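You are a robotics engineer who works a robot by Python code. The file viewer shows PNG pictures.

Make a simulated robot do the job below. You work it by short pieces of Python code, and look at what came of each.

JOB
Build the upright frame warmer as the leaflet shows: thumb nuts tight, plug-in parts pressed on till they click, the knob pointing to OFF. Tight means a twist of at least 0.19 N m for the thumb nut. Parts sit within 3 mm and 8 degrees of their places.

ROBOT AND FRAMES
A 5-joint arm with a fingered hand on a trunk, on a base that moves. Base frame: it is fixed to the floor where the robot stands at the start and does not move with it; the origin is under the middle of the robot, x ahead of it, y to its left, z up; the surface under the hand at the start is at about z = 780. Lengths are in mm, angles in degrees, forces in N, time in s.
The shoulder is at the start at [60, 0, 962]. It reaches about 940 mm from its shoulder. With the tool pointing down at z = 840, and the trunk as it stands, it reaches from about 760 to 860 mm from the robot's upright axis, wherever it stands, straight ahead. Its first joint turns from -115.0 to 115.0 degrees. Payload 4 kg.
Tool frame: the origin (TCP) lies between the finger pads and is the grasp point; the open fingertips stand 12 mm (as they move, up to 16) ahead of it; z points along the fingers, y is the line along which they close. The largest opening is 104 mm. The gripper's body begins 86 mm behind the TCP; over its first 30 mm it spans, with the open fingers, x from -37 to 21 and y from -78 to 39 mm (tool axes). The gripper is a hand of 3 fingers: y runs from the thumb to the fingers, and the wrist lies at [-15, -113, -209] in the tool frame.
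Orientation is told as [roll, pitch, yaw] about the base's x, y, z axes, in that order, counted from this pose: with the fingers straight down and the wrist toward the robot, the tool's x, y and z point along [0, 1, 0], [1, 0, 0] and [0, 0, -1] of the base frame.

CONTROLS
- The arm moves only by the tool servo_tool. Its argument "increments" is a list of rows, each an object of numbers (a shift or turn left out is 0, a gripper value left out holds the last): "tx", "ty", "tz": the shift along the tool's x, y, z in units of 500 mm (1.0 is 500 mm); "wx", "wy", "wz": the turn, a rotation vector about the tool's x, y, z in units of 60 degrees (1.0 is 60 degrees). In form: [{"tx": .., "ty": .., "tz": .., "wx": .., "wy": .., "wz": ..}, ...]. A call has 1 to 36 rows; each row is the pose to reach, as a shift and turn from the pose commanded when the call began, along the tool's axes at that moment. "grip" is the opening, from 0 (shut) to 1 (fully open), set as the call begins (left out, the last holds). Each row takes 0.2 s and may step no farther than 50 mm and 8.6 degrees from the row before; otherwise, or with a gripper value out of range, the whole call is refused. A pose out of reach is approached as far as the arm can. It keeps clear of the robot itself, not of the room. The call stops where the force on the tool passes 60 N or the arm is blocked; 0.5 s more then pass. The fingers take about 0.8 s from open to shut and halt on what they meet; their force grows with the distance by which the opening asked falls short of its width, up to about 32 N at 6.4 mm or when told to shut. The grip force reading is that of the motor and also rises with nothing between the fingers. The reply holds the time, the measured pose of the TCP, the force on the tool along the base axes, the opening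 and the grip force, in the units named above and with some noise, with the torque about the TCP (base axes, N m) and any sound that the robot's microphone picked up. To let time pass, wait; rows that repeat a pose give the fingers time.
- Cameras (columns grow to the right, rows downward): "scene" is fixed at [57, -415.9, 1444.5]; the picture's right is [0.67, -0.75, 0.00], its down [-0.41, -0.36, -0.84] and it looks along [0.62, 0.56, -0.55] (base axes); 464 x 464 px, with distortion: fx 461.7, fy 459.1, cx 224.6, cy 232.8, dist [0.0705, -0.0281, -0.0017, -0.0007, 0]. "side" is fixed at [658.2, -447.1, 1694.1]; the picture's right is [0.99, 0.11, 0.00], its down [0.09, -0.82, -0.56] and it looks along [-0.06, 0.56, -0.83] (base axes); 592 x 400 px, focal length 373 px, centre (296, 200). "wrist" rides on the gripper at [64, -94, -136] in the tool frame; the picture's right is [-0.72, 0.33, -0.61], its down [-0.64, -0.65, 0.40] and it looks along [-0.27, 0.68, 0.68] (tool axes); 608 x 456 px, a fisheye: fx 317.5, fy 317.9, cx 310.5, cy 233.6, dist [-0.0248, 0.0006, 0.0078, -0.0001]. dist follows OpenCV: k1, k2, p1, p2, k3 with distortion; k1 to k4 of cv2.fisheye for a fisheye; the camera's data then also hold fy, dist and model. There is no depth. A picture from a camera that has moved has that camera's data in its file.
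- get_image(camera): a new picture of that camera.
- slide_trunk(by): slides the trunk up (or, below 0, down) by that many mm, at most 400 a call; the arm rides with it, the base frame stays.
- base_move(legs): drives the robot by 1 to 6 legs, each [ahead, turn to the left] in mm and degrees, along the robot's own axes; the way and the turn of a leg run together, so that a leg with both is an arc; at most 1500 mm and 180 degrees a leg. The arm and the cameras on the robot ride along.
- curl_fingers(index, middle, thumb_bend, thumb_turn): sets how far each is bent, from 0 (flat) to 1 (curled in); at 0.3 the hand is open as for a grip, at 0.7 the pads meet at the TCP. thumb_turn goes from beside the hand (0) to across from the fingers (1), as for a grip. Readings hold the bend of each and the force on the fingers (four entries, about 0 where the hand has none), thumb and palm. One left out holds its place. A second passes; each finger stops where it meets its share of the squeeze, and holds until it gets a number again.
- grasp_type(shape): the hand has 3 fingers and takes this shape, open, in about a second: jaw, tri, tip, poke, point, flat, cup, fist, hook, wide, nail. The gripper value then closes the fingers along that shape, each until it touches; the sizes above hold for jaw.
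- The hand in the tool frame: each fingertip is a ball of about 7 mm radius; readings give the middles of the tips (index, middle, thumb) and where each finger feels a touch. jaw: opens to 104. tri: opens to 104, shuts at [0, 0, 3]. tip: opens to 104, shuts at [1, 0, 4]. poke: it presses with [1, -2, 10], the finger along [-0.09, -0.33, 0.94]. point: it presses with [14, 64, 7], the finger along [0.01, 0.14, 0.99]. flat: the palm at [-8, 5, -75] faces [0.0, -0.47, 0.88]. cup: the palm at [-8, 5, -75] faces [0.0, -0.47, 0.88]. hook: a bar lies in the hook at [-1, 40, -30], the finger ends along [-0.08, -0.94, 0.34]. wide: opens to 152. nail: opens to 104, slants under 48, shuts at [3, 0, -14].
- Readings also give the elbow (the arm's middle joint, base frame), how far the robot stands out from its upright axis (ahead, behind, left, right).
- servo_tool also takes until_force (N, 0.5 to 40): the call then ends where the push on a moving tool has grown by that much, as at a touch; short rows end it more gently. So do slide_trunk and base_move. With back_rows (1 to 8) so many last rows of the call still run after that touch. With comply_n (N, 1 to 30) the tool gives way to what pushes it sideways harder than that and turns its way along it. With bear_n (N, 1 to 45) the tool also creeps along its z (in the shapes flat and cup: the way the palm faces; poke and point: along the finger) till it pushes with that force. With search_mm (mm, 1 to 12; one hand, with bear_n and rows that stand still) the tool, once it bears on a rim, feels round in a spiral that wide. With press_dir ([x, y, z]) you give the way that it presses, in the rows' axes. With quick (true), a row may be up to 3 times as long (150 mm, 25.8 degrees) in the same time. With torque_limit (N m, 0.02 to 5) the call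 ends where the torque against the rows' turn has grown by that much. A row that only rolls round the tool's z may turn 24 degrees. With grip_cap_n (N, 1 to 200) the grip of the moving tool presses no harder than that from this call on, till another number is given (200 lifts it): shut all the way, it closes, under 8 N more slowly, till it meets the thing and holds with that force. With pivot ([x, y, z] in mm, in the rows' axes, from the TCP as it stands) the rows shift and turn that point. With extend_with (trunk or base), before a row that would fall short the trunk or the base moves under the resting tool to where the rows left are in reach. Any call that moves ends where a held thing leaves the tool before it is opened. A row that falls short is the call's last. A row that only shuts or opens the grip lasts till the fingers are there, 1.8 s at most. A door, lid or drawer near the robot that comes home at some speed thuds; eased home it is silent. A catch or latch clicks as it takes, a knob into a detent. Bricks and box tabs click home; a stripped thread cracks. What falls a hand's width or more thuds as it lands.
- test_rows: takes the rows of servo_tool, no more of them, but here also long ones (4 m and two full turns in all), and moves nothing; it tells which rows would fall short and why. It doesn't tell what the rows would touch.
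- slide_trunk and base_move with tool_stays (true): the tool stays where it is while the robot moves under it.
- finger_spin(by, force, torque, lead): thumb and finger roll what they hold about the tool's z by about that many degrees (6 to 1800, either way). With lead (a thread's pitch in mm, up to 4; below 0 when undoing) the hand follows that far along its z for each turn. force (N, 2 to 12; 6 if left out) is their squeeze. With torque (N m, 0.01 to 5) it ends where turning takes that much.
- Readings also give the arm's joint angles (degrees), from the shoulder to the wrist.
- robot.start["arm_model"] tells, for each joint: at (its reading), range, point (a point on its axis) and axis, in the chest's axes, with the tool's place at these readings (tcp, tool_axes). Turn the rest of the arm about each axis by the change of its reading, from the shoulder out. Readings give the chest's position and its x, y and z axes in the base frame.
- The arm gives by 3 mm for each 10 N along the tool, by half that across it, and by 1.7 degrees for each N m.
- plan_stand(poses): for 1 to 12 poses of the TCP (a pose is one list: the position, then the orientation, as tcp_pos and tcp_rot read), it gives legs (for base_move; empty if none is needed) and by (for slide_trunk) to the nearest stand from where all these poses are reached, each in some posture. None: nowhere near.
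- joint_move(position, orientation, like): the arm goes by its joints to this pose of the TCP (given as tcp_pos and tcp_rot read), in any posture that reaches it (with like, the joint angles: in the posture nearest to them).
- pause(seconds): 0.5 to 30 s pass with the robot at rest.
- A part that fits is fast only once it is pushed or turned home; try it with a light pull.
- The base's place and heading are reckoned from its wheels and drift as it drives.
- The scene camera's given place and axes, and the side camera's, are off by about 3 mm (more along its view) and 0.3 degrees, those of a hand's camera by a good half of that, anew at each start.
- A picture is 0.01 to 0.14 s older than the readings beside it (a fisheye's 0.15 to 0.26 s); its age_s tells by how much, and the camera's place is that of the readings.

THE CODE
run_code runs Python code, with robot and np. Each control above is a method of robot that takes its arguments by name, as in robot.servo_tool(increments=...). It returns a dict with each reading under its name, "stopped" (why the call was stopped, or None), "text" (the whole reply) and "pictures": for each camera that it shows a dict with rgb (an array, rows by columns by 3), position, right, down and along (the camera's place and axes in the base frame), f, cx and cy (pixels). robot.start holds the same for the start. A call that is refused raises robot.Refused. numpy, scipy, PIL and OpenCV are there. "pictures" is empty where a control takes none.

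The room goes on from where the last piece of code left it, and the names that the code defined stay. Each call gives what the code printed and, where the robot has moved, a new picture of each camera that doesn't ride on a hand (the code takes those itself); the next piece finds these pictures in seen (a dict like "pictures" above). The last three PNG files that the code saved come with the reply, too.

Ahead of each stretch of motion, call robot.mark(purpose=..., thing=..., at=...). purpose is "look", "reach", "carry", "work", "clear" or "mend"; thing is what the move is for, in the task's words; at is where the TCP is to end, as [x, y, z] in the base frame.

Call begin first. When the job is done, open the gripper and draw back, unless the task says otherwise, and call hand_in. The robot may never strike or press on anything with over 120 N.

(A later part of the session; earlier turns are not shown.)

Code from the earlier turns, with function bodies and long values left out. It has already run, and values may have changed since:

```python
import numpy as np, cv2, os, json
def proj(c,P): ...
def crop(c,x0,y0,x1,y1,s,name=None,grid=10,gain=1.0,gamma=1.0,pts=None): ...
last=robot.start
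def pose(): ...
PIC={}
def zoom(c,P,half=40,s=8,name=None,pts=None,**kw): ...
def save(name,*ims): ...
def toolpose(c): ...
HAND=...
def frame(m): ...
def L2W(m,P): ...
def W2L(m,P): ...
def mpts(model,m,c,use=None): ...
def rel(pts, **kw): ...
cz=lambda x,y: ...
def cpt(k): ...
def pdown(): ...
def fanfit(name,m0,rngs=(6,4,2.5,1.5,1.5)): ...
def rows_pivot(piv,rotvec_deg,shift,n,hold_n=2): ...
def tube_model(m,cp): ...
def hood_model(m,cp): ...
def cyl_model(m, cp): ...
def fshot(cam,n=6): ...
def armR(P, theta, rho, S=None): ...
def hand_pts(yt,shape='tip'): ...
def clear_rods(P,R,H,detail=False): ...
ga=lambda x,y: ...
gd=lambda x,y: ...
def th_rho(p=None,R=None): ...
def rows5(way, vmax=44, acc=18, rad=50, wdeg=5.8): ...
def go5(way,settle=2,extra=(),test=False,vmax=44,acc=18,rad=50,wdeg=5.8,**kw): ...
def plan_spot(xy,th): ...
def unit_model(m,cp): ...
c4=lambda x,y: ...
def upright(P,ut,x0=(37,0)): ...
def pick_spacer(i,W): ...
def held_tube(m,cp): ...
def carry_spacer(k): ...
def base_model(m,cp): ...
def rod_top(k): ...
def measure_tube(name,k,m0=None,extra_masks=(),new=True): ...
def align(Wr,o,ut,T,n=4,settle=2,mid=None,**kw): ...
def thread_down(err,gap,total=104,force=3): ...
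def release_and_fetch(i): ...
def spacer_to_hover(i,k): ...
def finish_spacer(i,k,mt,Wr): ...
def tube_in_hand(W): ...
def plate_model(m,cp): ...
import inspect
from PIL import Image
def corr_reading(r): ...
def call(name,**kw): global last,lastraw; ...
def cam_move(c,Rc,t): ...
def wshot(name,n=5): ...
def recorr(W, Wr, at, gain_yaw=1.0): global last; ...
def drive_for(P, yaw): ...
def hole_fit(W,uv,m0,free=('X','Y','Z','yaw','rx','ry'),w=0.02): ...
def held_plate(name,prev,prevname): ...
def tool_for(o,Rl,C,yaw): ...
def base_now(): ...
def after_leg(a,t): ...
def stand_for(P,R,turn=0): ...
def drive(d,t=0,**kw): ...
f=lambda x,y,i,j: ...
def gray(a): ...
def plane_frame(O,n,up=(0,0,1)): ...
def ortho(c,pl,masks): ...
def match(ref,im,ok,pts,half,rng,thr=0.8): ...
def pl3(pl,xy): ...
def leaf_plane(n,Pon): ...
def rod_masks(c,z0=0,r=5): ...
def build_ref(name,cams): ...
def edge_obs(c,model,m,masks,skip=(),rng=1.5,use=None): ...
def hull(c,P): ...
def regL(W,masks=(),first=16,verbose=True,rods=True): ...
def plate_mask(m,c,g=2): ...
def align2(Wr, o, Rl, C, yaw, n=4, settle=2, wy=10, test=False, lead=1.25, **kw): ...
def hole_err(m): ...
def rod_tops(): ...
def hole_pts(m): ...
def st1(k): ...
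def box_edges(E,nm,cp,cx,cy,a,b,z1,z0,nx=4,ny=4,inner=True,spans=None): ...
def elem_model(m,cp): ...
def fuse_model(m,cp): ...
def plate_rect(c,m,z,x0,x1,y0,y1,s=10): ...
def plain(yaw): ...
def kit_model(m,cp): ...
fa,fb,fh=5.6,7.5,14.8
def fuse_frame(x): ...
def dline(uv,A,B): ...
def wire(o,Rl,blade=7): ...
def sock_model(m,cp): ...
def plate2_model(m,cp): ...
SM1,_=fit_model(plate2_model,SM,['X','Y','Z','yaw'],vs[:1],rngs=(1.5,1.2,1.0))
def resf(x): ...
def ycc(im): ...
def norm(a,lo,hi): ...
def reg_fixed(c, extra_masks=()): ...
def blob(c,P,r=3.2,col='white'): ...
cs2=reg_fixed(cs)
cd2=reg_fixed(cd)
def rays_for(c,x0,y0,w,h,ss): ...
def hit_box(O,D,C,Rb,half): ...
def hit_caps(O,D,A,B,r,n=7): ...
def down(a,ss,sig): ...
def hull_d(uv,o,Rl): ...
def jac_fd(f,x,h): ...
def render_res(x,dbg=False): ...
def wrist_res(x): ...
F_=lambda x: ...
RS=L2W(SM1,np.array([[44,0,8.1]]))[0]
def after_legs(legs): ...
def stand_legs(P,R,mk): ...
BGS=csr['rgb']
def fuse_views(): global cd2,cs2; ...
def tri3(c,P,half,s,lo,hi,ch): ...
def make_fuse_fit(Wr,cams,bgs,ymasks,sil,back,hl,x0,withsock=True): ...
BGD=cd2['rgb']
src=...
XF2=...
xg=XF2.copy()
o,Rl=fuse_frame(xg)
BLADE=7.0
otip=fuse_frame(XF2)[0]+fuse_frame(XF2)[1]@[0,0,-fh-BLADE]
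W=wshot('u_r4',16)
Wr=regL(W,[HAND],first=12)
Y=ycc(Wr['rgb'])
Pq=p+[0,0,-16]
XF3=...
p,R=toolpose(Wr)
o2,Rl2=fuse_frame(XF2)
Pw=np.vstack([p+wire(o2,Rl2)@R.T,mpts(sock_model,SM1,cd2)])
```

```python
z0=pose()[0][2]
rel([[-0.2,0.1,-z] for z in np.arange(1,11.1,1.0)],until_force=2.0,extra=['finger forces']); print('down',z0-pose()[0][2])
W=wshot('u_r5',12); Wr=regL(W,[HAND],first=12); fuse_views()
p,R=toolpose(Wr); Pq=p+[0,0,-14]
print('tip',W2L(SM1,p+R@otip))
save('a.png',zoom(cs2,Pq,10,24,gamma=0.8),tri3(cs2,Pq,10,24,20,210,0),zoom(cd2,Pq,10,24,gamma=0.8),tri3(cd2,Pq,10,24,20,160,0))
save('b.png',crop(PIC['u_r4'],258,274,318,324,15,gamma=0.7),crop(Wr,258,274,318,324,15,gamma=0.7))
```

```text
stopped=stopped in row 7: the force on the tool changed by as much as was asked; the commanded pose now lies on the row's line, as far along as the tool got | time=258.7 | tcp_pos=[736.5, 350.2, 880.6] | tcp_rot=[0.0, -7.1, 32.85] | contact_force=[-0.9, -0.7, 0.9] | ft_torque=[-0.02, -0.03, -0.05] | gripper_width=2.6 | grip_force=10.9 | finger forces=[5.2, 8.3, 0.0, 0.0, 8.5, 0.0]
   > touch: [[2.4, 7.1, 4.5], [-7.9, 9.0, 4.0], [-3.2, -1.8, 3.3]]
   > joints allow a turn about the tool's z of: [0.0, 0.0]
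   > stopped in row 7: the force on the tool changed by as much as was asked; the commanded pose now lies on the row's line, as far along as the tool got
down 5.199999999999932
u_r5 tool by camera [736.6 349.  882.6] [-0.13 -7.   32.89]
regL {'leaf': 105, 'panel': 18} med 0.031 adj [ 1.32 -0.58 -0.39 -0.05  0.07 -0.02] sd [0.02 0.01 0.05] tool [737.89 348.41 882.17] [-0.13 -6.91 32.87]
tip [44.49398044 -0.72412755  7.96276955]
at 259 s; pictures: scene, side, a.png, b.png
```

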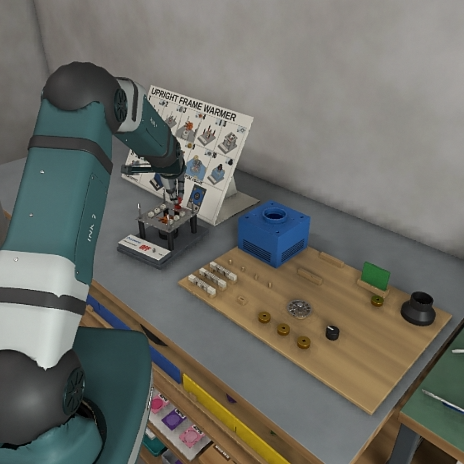

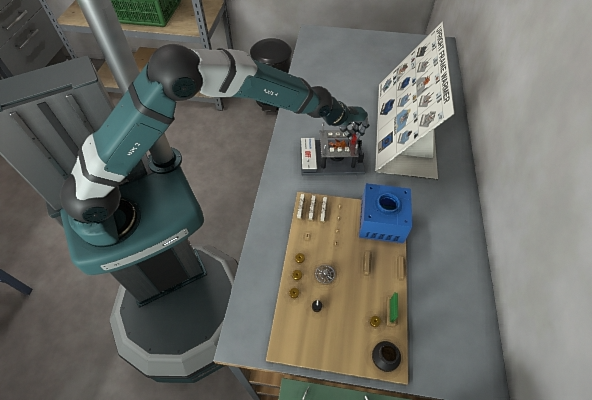

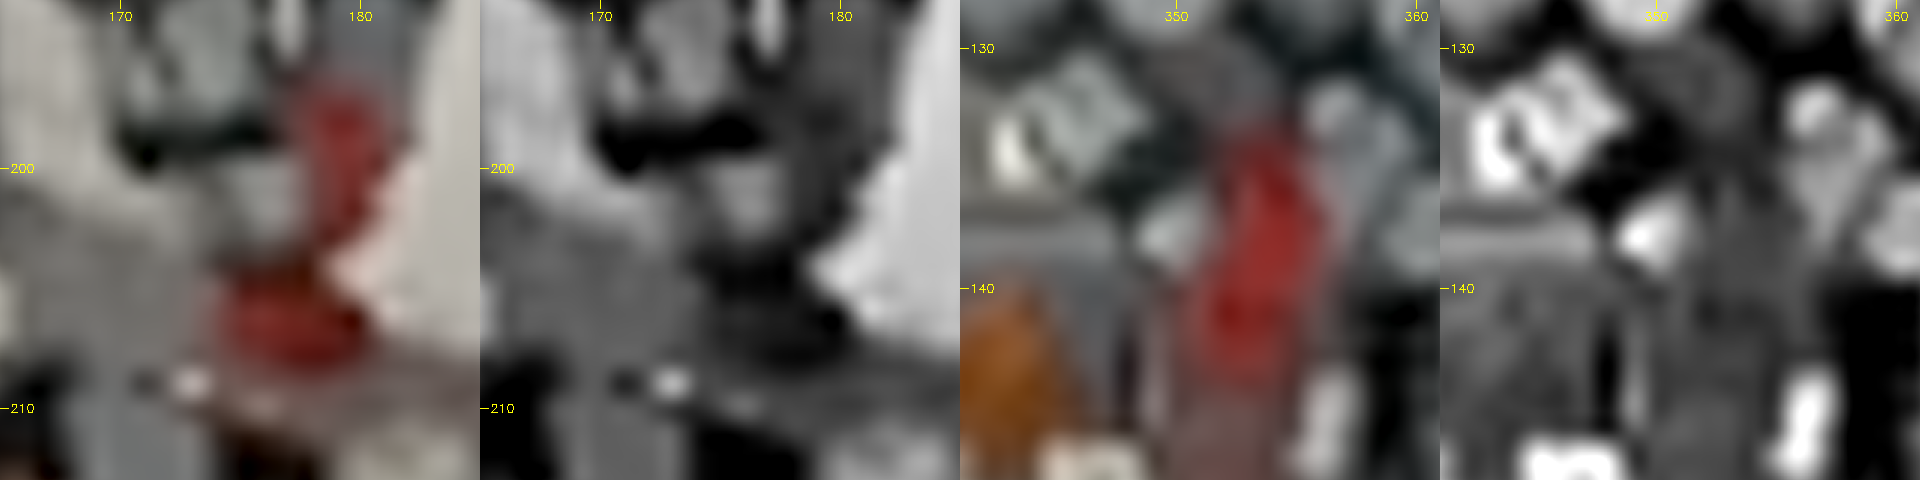

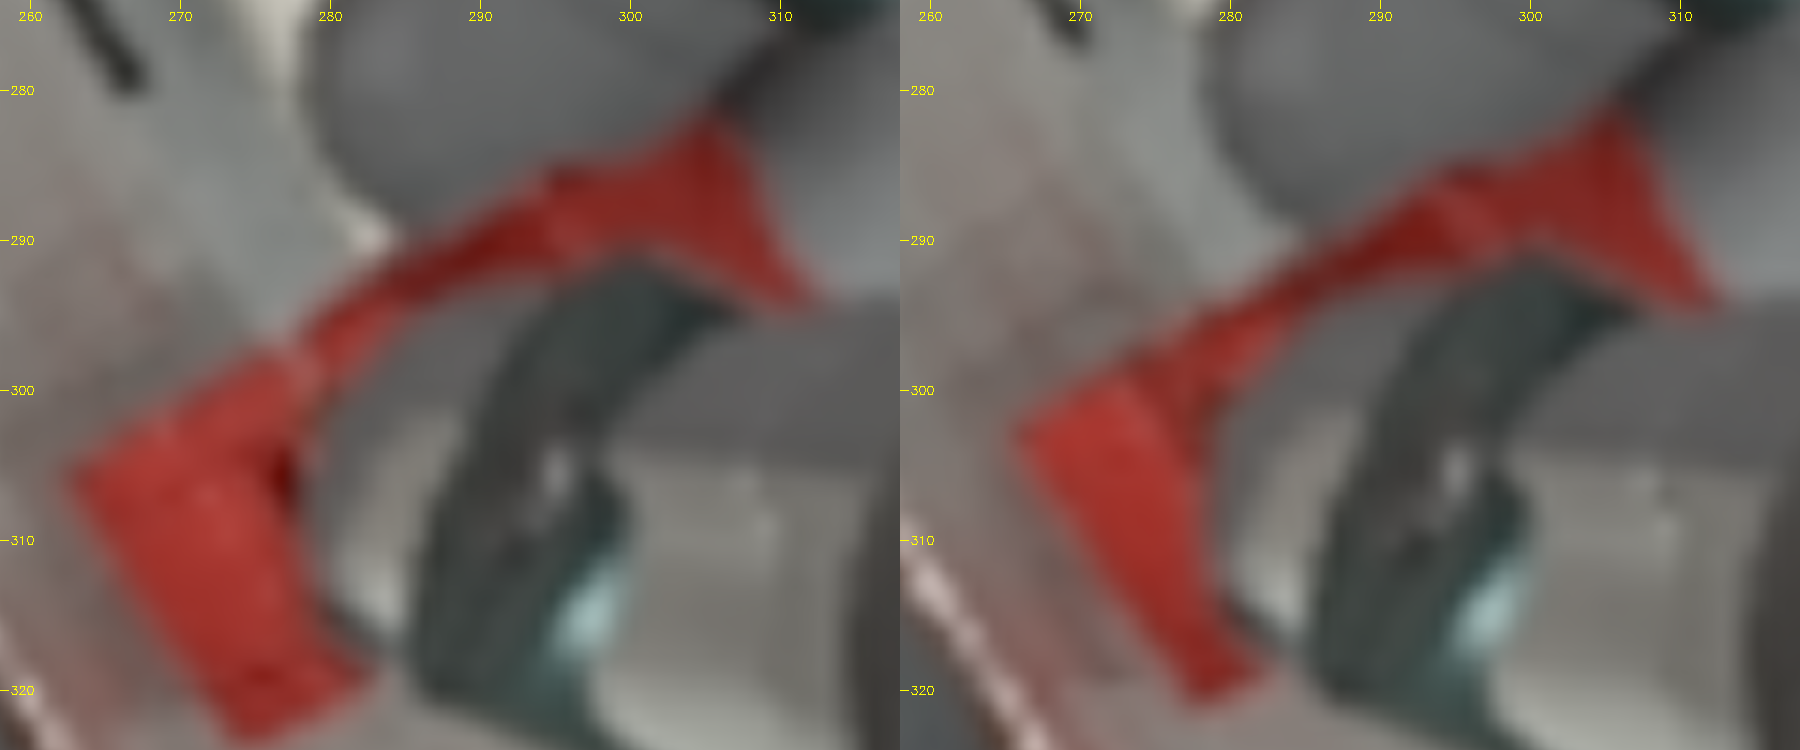

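```python
Y=ycc(Wr['rgb'])
XF4=make_fuse_fit(Wr,(cs2,cd2),(BGS,BGD),(lambda x,y:((x>=178)&(x<=183)&(y>=200)&(y<=205)),lambda x,y:(x>=352)&(x<=356)&(y>=138)&(y<=141)),
    sil=[(280,294.6),(283,292.7),(287,290.3),(291,287.8)],back=[(308,285),(309.2,288),(311,291.5)],hl=(295.8,289),x0=XF3)
Y4=ycc(PIC['u_r4']['rgb'])
save('b.png',crop(dict(Wr,rgb=norm(Y4[...,0],40,100)),260,280,316,324,17),crop(dict(Wr,rgb=norm(Y[...,0],40,100)),260,280,316,324,17,pts=np.vstack([L2W(SM1,np.array([[44+a*4.1,t*7,8.1] for a in (1,-1) for t in np.linspace(-1,1,9)]+[[44+a*1.1,t*4,8.1] for a in (1,-1) for t in np.linspace(-1,1,5)]+[[39.9,t*7,0] for t in np.linspace(-1,1,9)]))])))
```

```text
111.9 [-3.64  3.47 -1.82 13.69 -2.83 24.67  7.21  3.62 -0.    1.13  1.31  0.06  0.27  0.52  0.  ] [0.31 0.33 0.3  1.94 2.11 2.54]
[-0.9  0.5  1.2 -1.  -0.5  0.5  1.2 -0.4 -0.   1.1 -0.1  0.   0.3  1.1  0.2  0.7  0.6 -0.  -0.9]
in plate frame [-2.9  6.3  0.5] blade tip [42.59 -1.07  7.98]
[41.3 57.3 42.  37.2 85.4  1. ]
[48.4 57.  37.4 47.  72.1  0.8]
at 259 s; pictures: a.png, b.png
```

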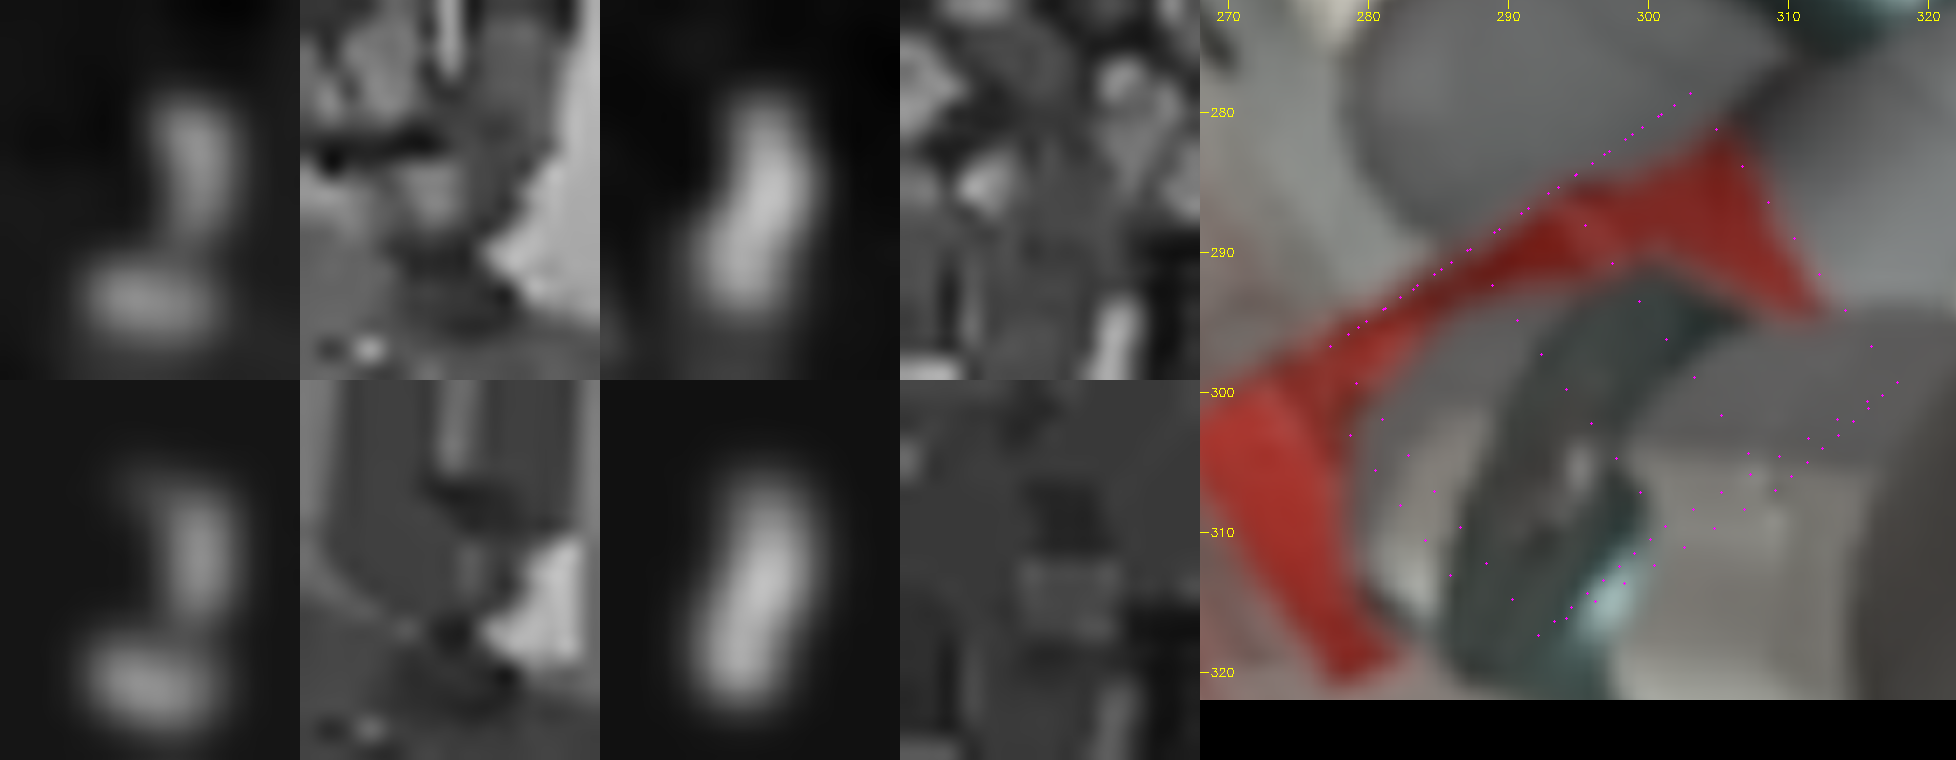

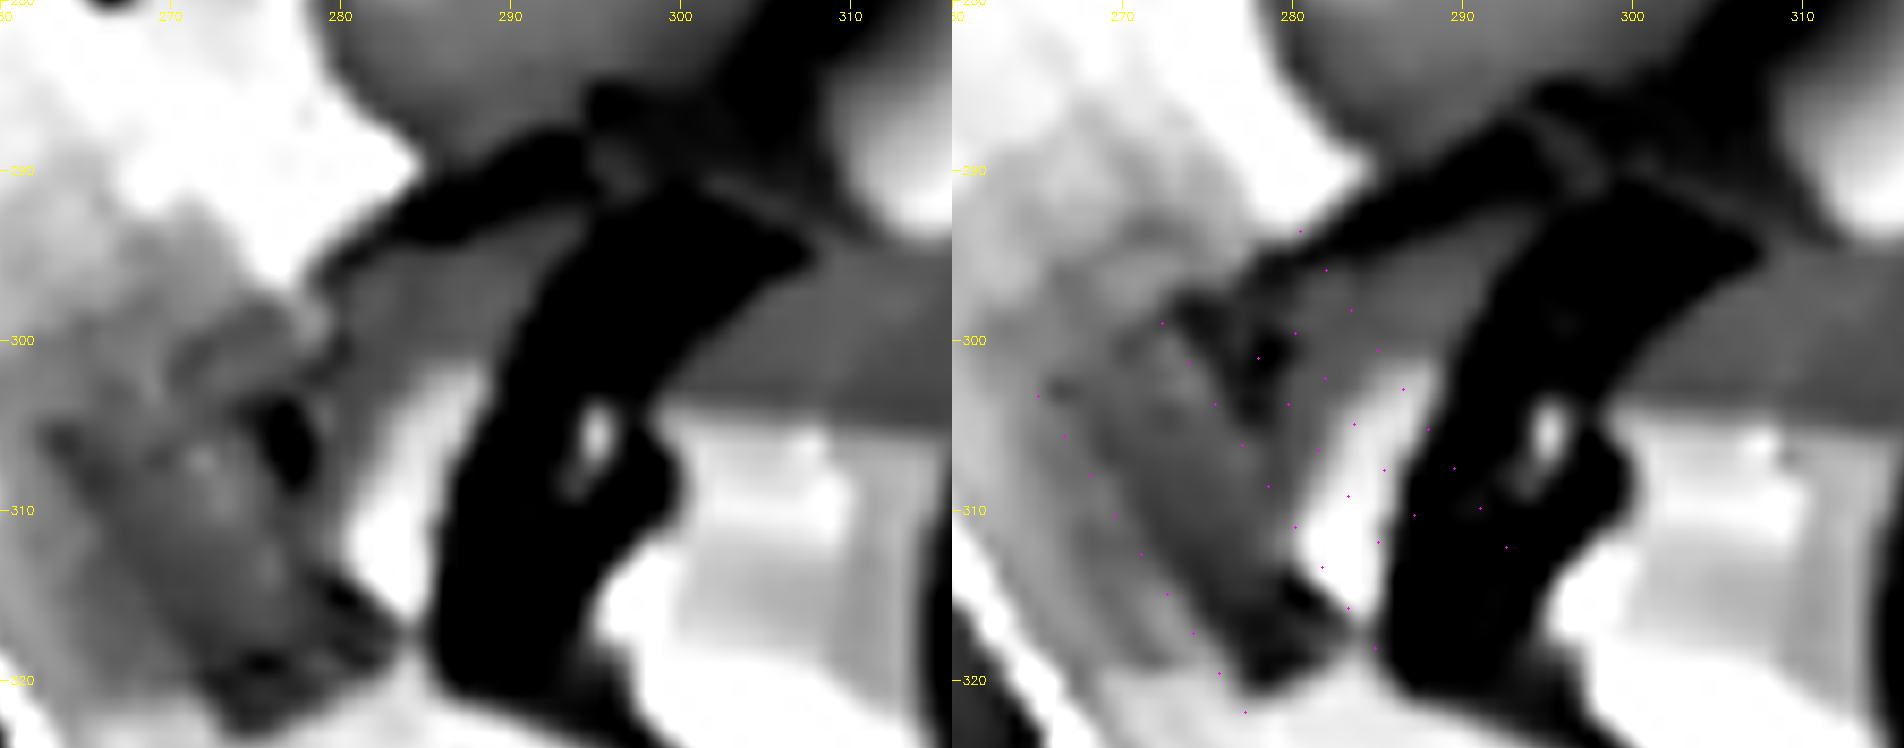

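```python
xg=XF4.copy(); xg[3:6]=[11.5,-1.5,24.8]; _,Rl=fuse_frame(xg)
p,R=toolpose(Wr); otip=R.T@(L2W(SM1,np.array([[43.0,-0.95,8.0]]))[0]-p)
RS=L2W(SM1,np.array([[44.2,0,8.1]]))[0]
align2(Wr,otip,Rl,RS+[0,0,1.6],SM1['yaw'],n=2,wy=1.5,lead=1.0)
W=wshot('u_r6',8); Wr=regL(W,[HAND],first=8); p,R=toolpose(Wr); e=p+R@otip-RS; print('err',e)
save('b.png',crop(PIC['u_r5'],258,274,318,324,15,gamma=0.7),crop(Wr,258,274,318,324,15,gamma=0.7))
z0=pose()[0][2]
rel([[-e[0],-e[1],-z] for z in np.arange(0.5,9.6,1.0)],until_force=2.0,extra=['finger forces']); print('down',z0-pose()[0][2])
W=wshot('u_r7',12); Wr=regL(W,[HAND],first=12); fuse_views()
p,R=toolpose(Wr); Pq=p+[0,0,-14]
print('tip',W2L(SM1,p+R@otip))
save('a.png',zoom(cs2,Pq,10,24,gamma=0.8),tri3(cs2,Pq,10,24,20,210,0),zoom(cd2,Pq,10,24,gamma=0.8),tri3(cd2,Pq,10,24,20,160,0))
save('c.png',crop(Wr,258,274,318,324,15,gamma=0.7))
```

```text
aim: th,rho [48.65  0.22] part [0.94 0.44 7.92] shift [-0.2   0.22  1.57]
stopped=None | time=259.6 | tcp_pos=[734.4, 348.6, 882.5] | tcp_rot=[0.1, -11.5, 32.55] | contact_force=[0.1, -1.2, 0.0] | ft_torque=[-0.01, 0.02, 0.0] | gripper_width=2.6 | grip_force=10.6
   > mean force: [-0.03, -0.36, -0.06]
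   > touch: [[2.9, 7.2, 3.7], [-7.8, 9.0, 4.3], [-2.5, -1.6, 3.5]]
   > joints allow a turn about the tool's z of: [0.0, 0.0]
u_r6 tool by camera [736.2 348.4 883.5] [  0.21 -11.46  32.71]
regL {'leaf': 102, 'panel': 17} med 0.033 adj [ 1.22 -0.66  0.62 -0.19  0.02 -0.11] sd [0.02 0.01 0.06] tool [737.43 347.72 884.11] [  0.06 -11.34  32.63]
err [-0.29730216 -0.9297714   1.96310209]
stopped=stopped in row 5: the force on the tool changed by as much as was asked; the commanded pose now lies on the row's line, as far along as the tool got | time=261.0 | tcp_pos=[735.9, 349.3, 881.8] | tcp_rot=[0.1, -11.6, 32.65] | contact_force=[-0.4, -0.2, 1.0] | ft_torque=[-0.02, -0.03, -0.01] | gripper_width=2.6 | grip_force=11.1 | finger forces=[5.1, 8.2, 0.0, 0.1, 8.2, 0.1]
   > touch: [[2.8, 8.6, 4.3], [-8.1, 8.5, 3.9], [-2.7, -1.7, 2.5]]
   > joints allow a turn about the tool's z of: [0.0, 0.0]
   > stopped in row 5: the force on the tool changed by as much as was asked; the commanded pose now lies on the row's line, as far along as the tool got
down 0.7000000000000455
u_r7 tool by camera [736.5 349.3 883. ] [  0.09 -11.53  32.78]
regL {'leaf': 102, 'panel': 16} med 0.031 adj [ 0.85 -0.16 -0.2  -0.07  0.1  -0.09] sd [0.02 0.01 0.05] tool [737.3  349.1  882.77] [  0.09 -11.41  32.7 ]
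tip [43.85845545  0.531062    8.72689266]
at 261 s; pictures: scene, side, b.png, a.png, c.png
```

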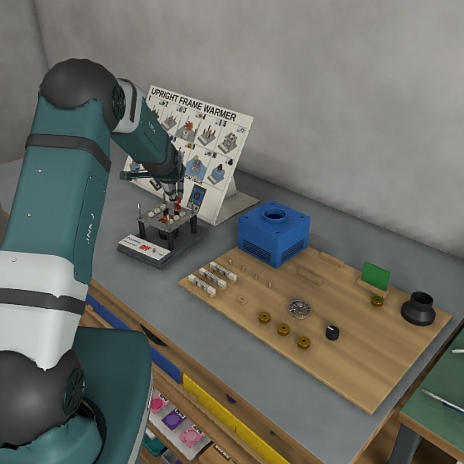

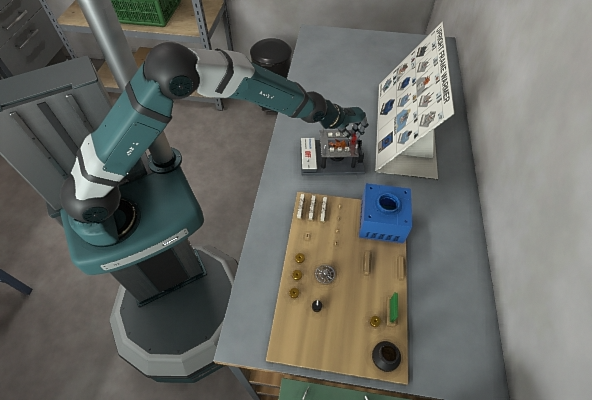

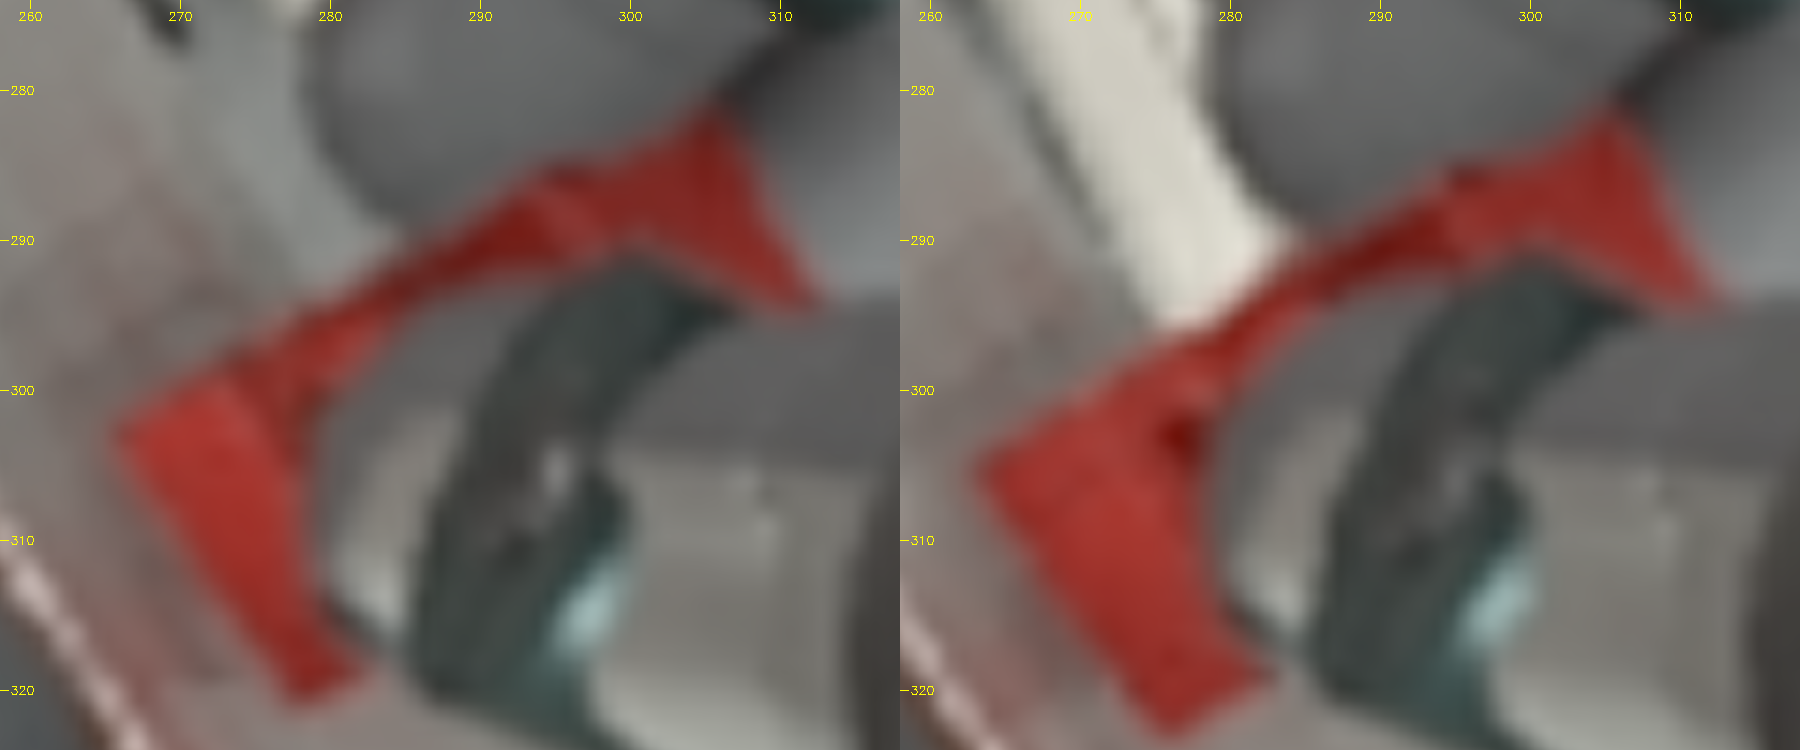

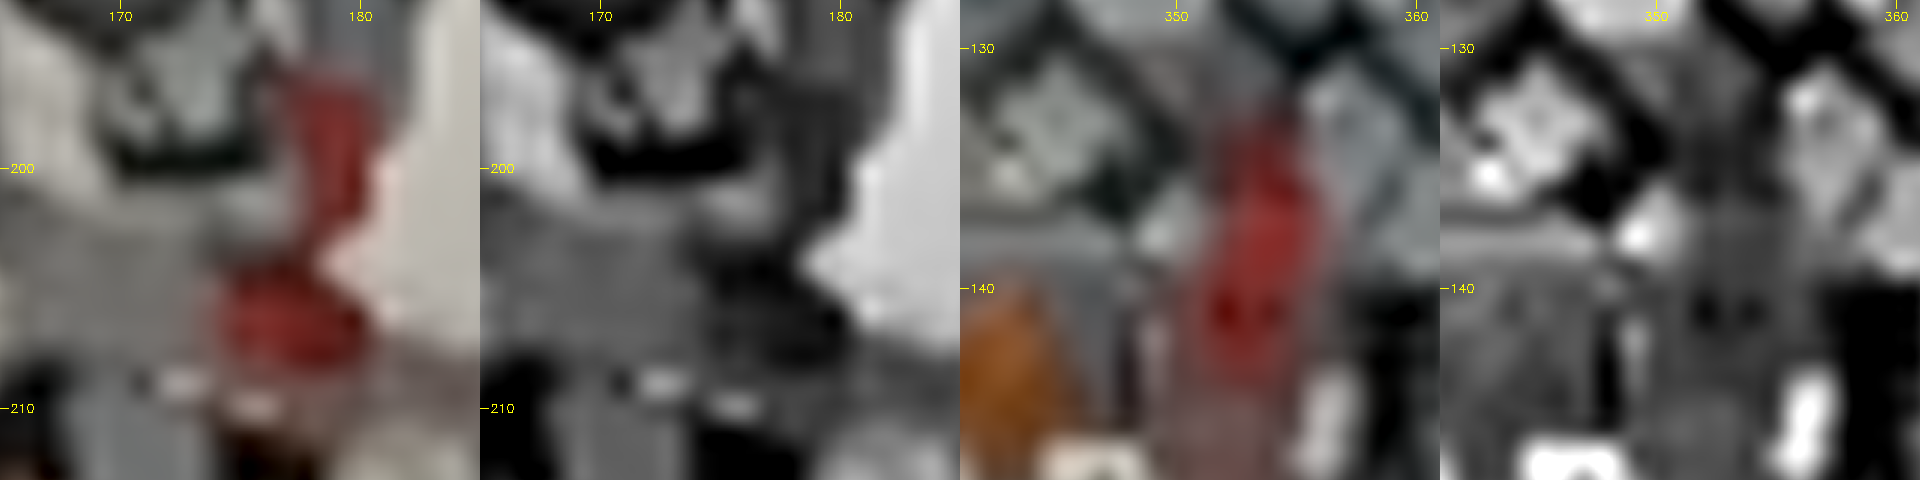

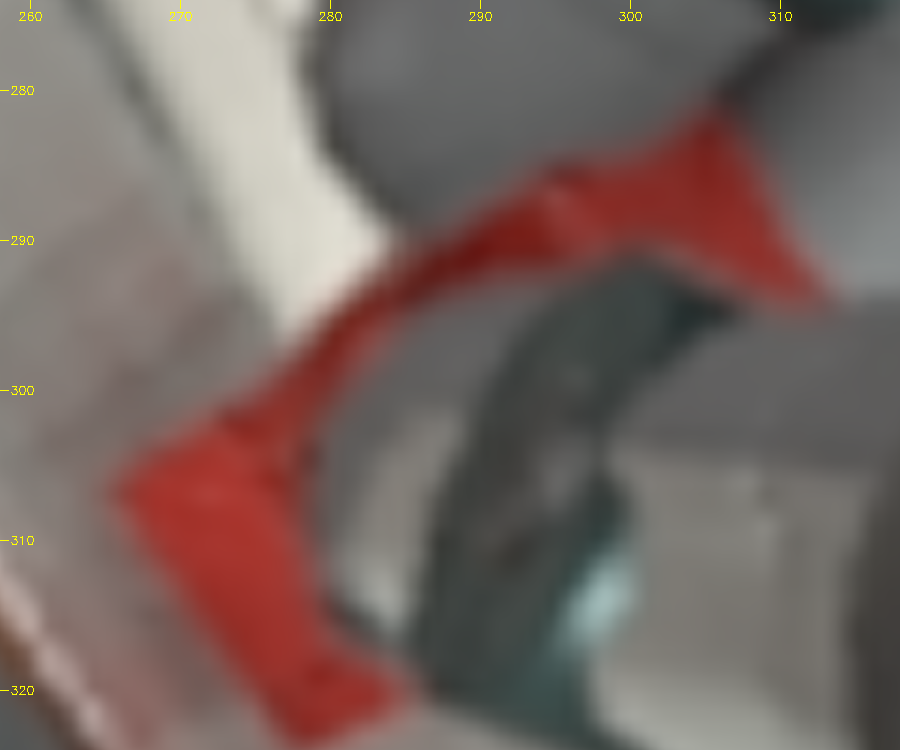

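```python
ex,ey=frame(SM1)[1][:,0],frame(SM1)[1][:,1]
def slide(pts,**kw): return rel([ex*a+ey*b+np.array([0,0,c]) for a,b,c in pts],**kw)
def look_tip(name):
    global W,Wr
    W=wshot(name,8); Wr=regL(W,[HAND],first=8,verbose=False); p,R=toolpose(Wr); t=W2L(SM1,p+R@otip); print('tip',t.round(2)); return t
slide([(-0.1,-0.45,-0.3),(-0.4,-0.5,-0.8),(-0.8,-0.5,-0.8),(-1.2,-0.5,-0.8),(-1.2,-0.5,-0.8),(-1.2,-0.5,-0.8)],extra=['finger forces'])
t=look_tip('u_r8')
save('c.png',crop(PIC['u_r7'],258,274,318,324,15,gamma=0.7),crop(Wr,258,274,318,324,15,gamma=0.7))
```

```text
stopped=None | time=262.3 | tcp_pos=[735.1, 349.4, 880.9] | tcp_rot=[0.0, -11.6, 32.65] | contact_force=[0.8, 0.4, 1.8] | ft_torque=[0.0, 0.0, 0.03] | gripper_width=2.6 | grip_force=11.3 | finger forces=[5.0, 8.2, 0.0, 0.0, 7.9, 0.1]
   > mean force: [0.53, -0.07, 1.32]
   > touch: [[3.4, 8.4, 3.4], [-7.9, 10.2, 4.1], [-3.0, -0.2, 3.8]]
   > joints allow a turn about the tool's z of: [0.0, 0.0]
u_r8 tool by camera [735.4 349.9 882.3] [  0.2  -11.57  32.68]
tip [43.07 -0.59  8.76]
at 262 s; pictures: scene, side, c.png
```

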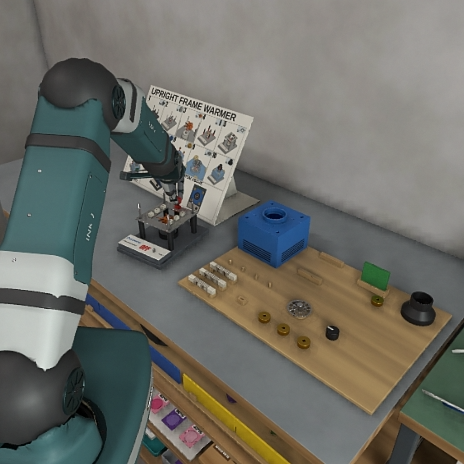

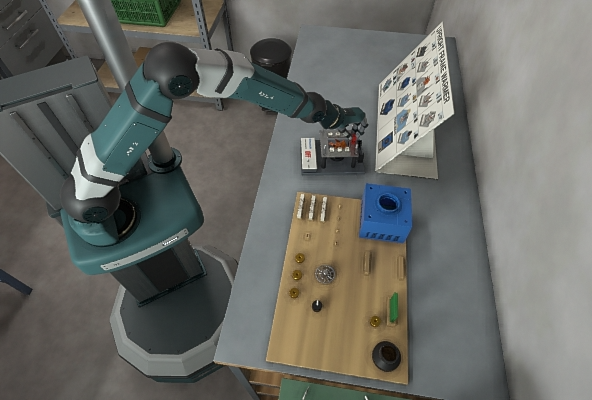

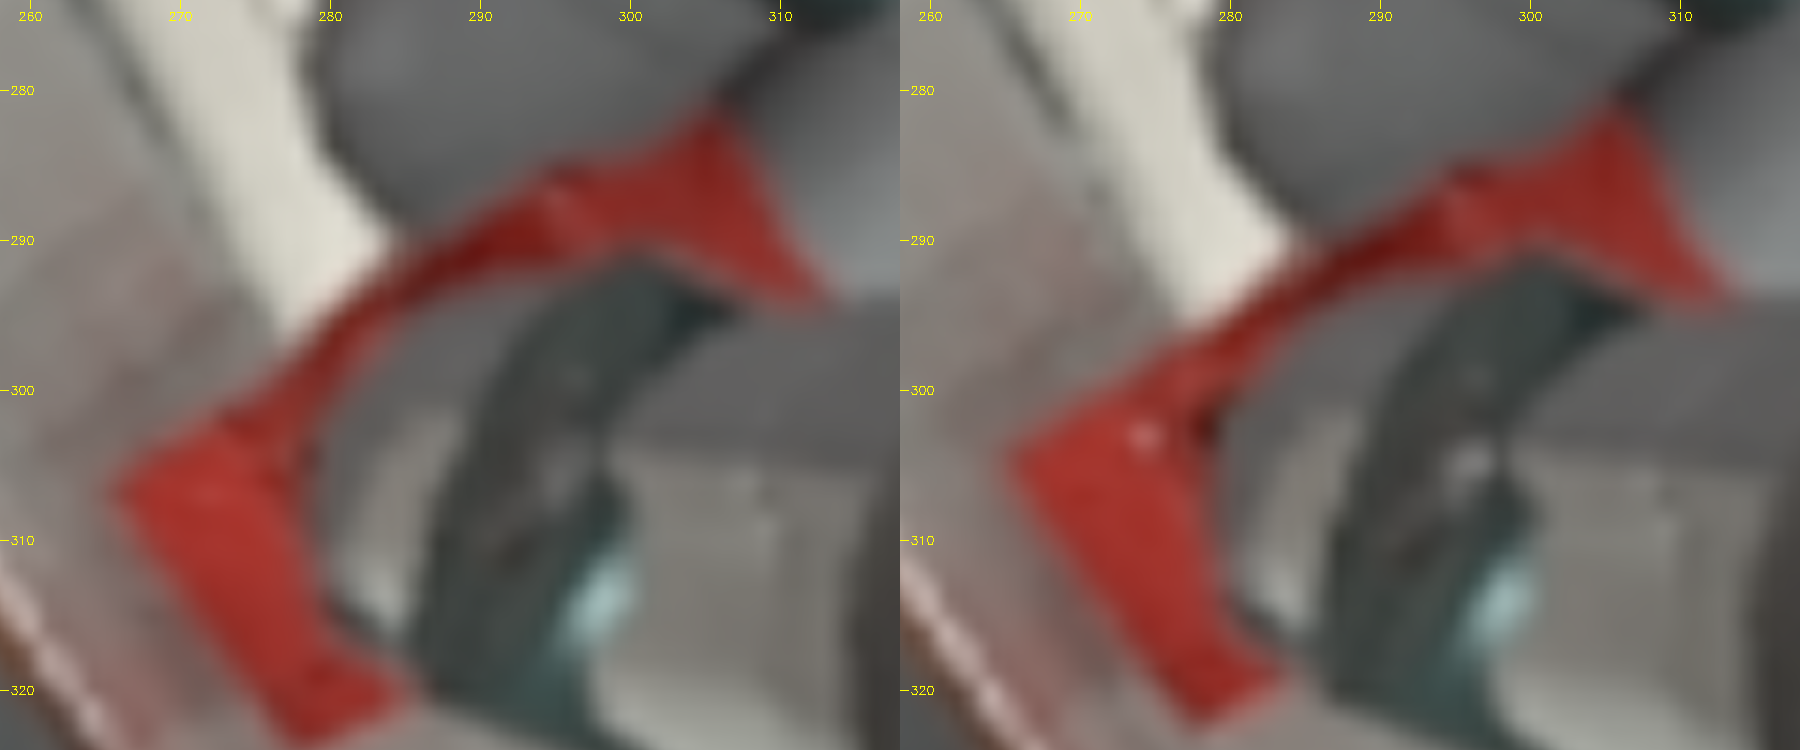

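```python
slide([(0.3,0.5,-0.3),(0.7,0.6,-0.5),(1.1,0.6,-0.5),(1.5,0.5,-0.5),(1.9,0.6,-0.5),(2.3,0.5,-0.5),(2.3,0.5,-0.5),(2.3,0.5,-0.5)],extra=['finger forces'])
t=look_tip('u_r9')
save('c.png',crop(PIC['u_r8'],258,274,318,324,15,gamma=0.7),crop(Wr,258,274,318,324,15,gamma=0.7))
```

```text
stopped=None | time=264.0 | tcp_pos=[736.8, 350.3, 881.1] | tcp_rot=[0.0, -11.6, 32.65] | contact_force=[-0.9, 0.1, 3.3] | ft_torque=[0.0, 0.01, -0.02] | gripper_width=2.3 | grip_force=11.2 | finger forces=[5.1, 8.0, 0.0, 0.1, 8.9, 0.0]
   > mean force: [-0.58, 0.2, 2.56]
   > touch: [[3.6, 8.4, 3.7], [-7.6, 9.8, 3.1], [-2.6, -0.6, 2.7]]
   > joints allow a turn about the tool's z of: [0.0, 0.0]
u_r9 tool by camera [738.2 349.7 881.4] [  0.06 -11.55  32.68]
tip [44.88  0.    8.54]
at 264 s; pictures: scene, side, c.png
```

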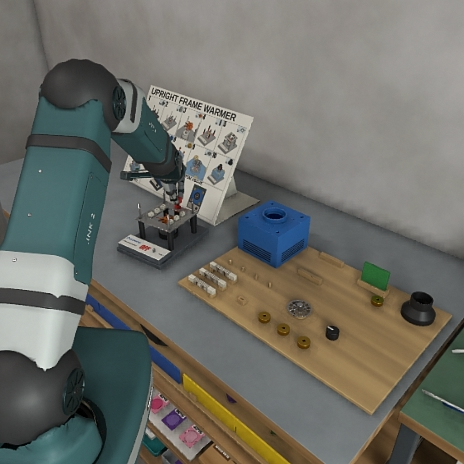

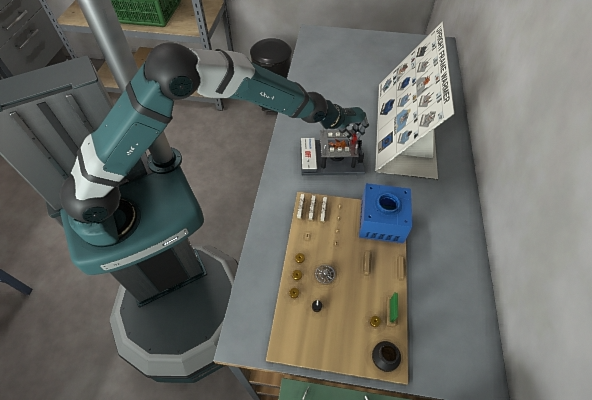

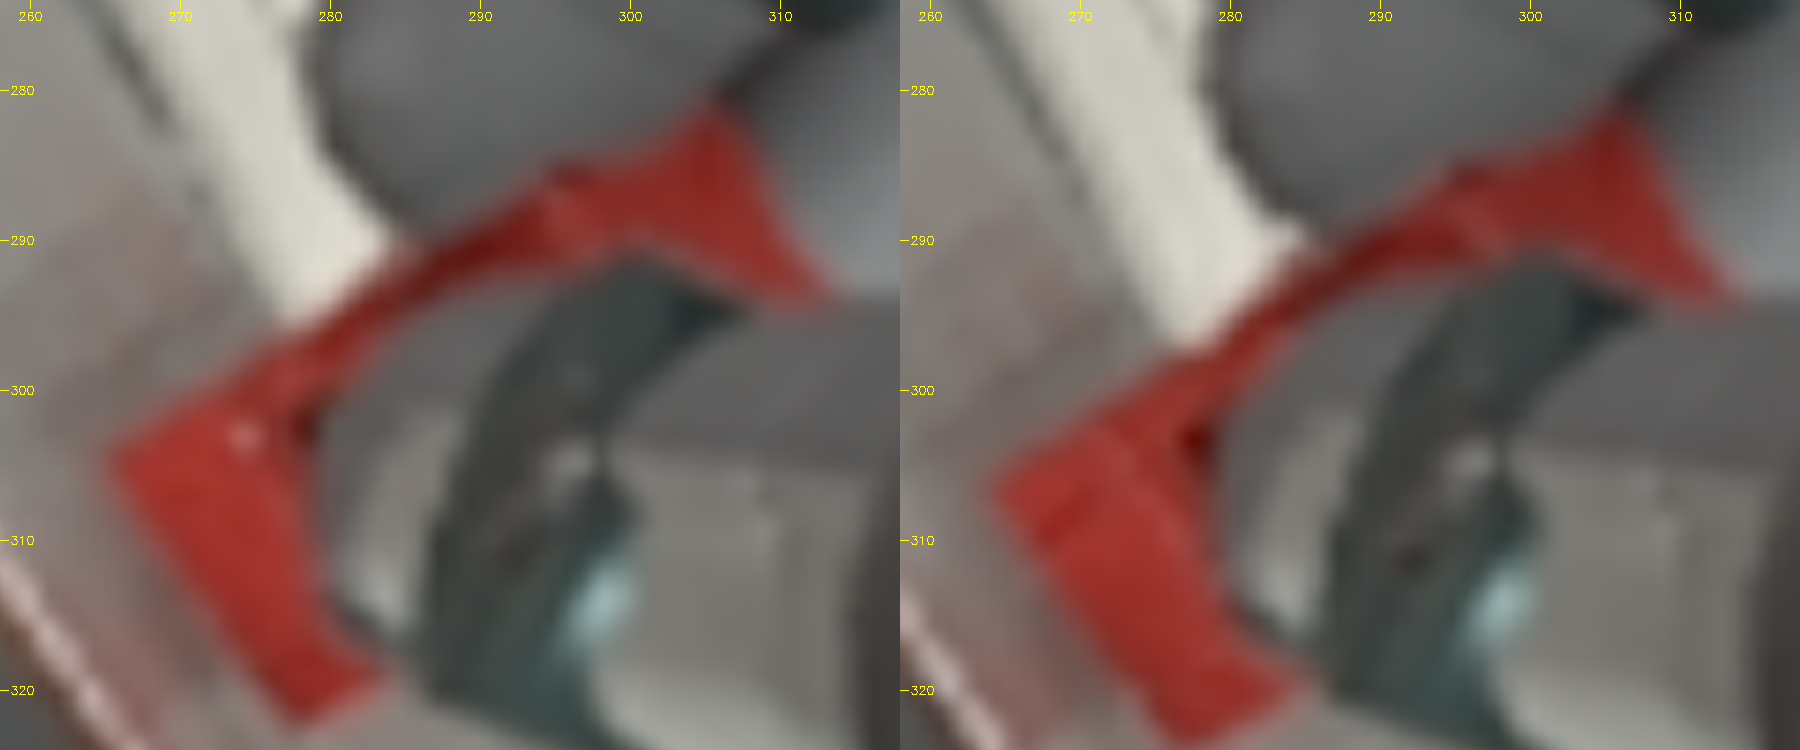

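```python
ims=[];im2=[]
for k in ('u_r4','u_r5','u_r6','u_r7','u_r8','u_r9'):
    c=regL(PIC[k],[HAND],first=10,verbose=False); PIC[k+'r']=c; p,R=toolpose(c); Yc=ycc(c['rgb'])
    slot=L2W(SM1,np.array([[44.1+a*1.1,t*4,8.1] for a in (1,-1) for t in np.linspace(-1,1,5)]+[[40,t*7,8.1] for t in np.linspace(-1,1,9)]))
    bl=np.array([p+R@(otip+Rl@[0,3.6,z]) for z in (0,2,4,6)])
    a=crop(dict(c,rgb=norm(Yc[...,0],25,95)),268,292,286,312,18,pts=slot,grid=0)
    for uv in proj(c,bl): cv2.circle(a,(int((uv[0]-268)*18),int((uv[1]-292)*18)),2,(0,255,0),-1)
    ims.append(a); g=c['rgb'][...,1]-c['rgb'][...,2]; im2.append(crop(dict(c,rgb=norm(g,-5,20)),268,292,286,312,18,grid=0))
    print(k,W2L(SM1,p+R@otip).round(2))
Image.fromarray(np.vstack([np.hstack(ims),np.hstack(im2)])).save('a.png')
fuse_views(); Pq=p+[0,0,-14]
save('b.png',zoom(cs2,Pq,10,24,gamma=0.8),tri3(cs2,Pq,10,24,20,210,0),zoom(cd2,Pq,10,24,gamma=0.8),tri3(cd2,Pq,10,24,20,120,0))
```

```text
u_r4 [42.99 -0.39 12.47]
u_r5 [43.   -0.95  8.  ]
u_r6 [43.78 -0.88 10.06]
u_r7 [43.86  0.53  8.73]
u_r8 [43.07 -0.59  8.76]
u_r9 [44.88  0.    8.54]
at 264 s; pictures: a.png, b.png
```

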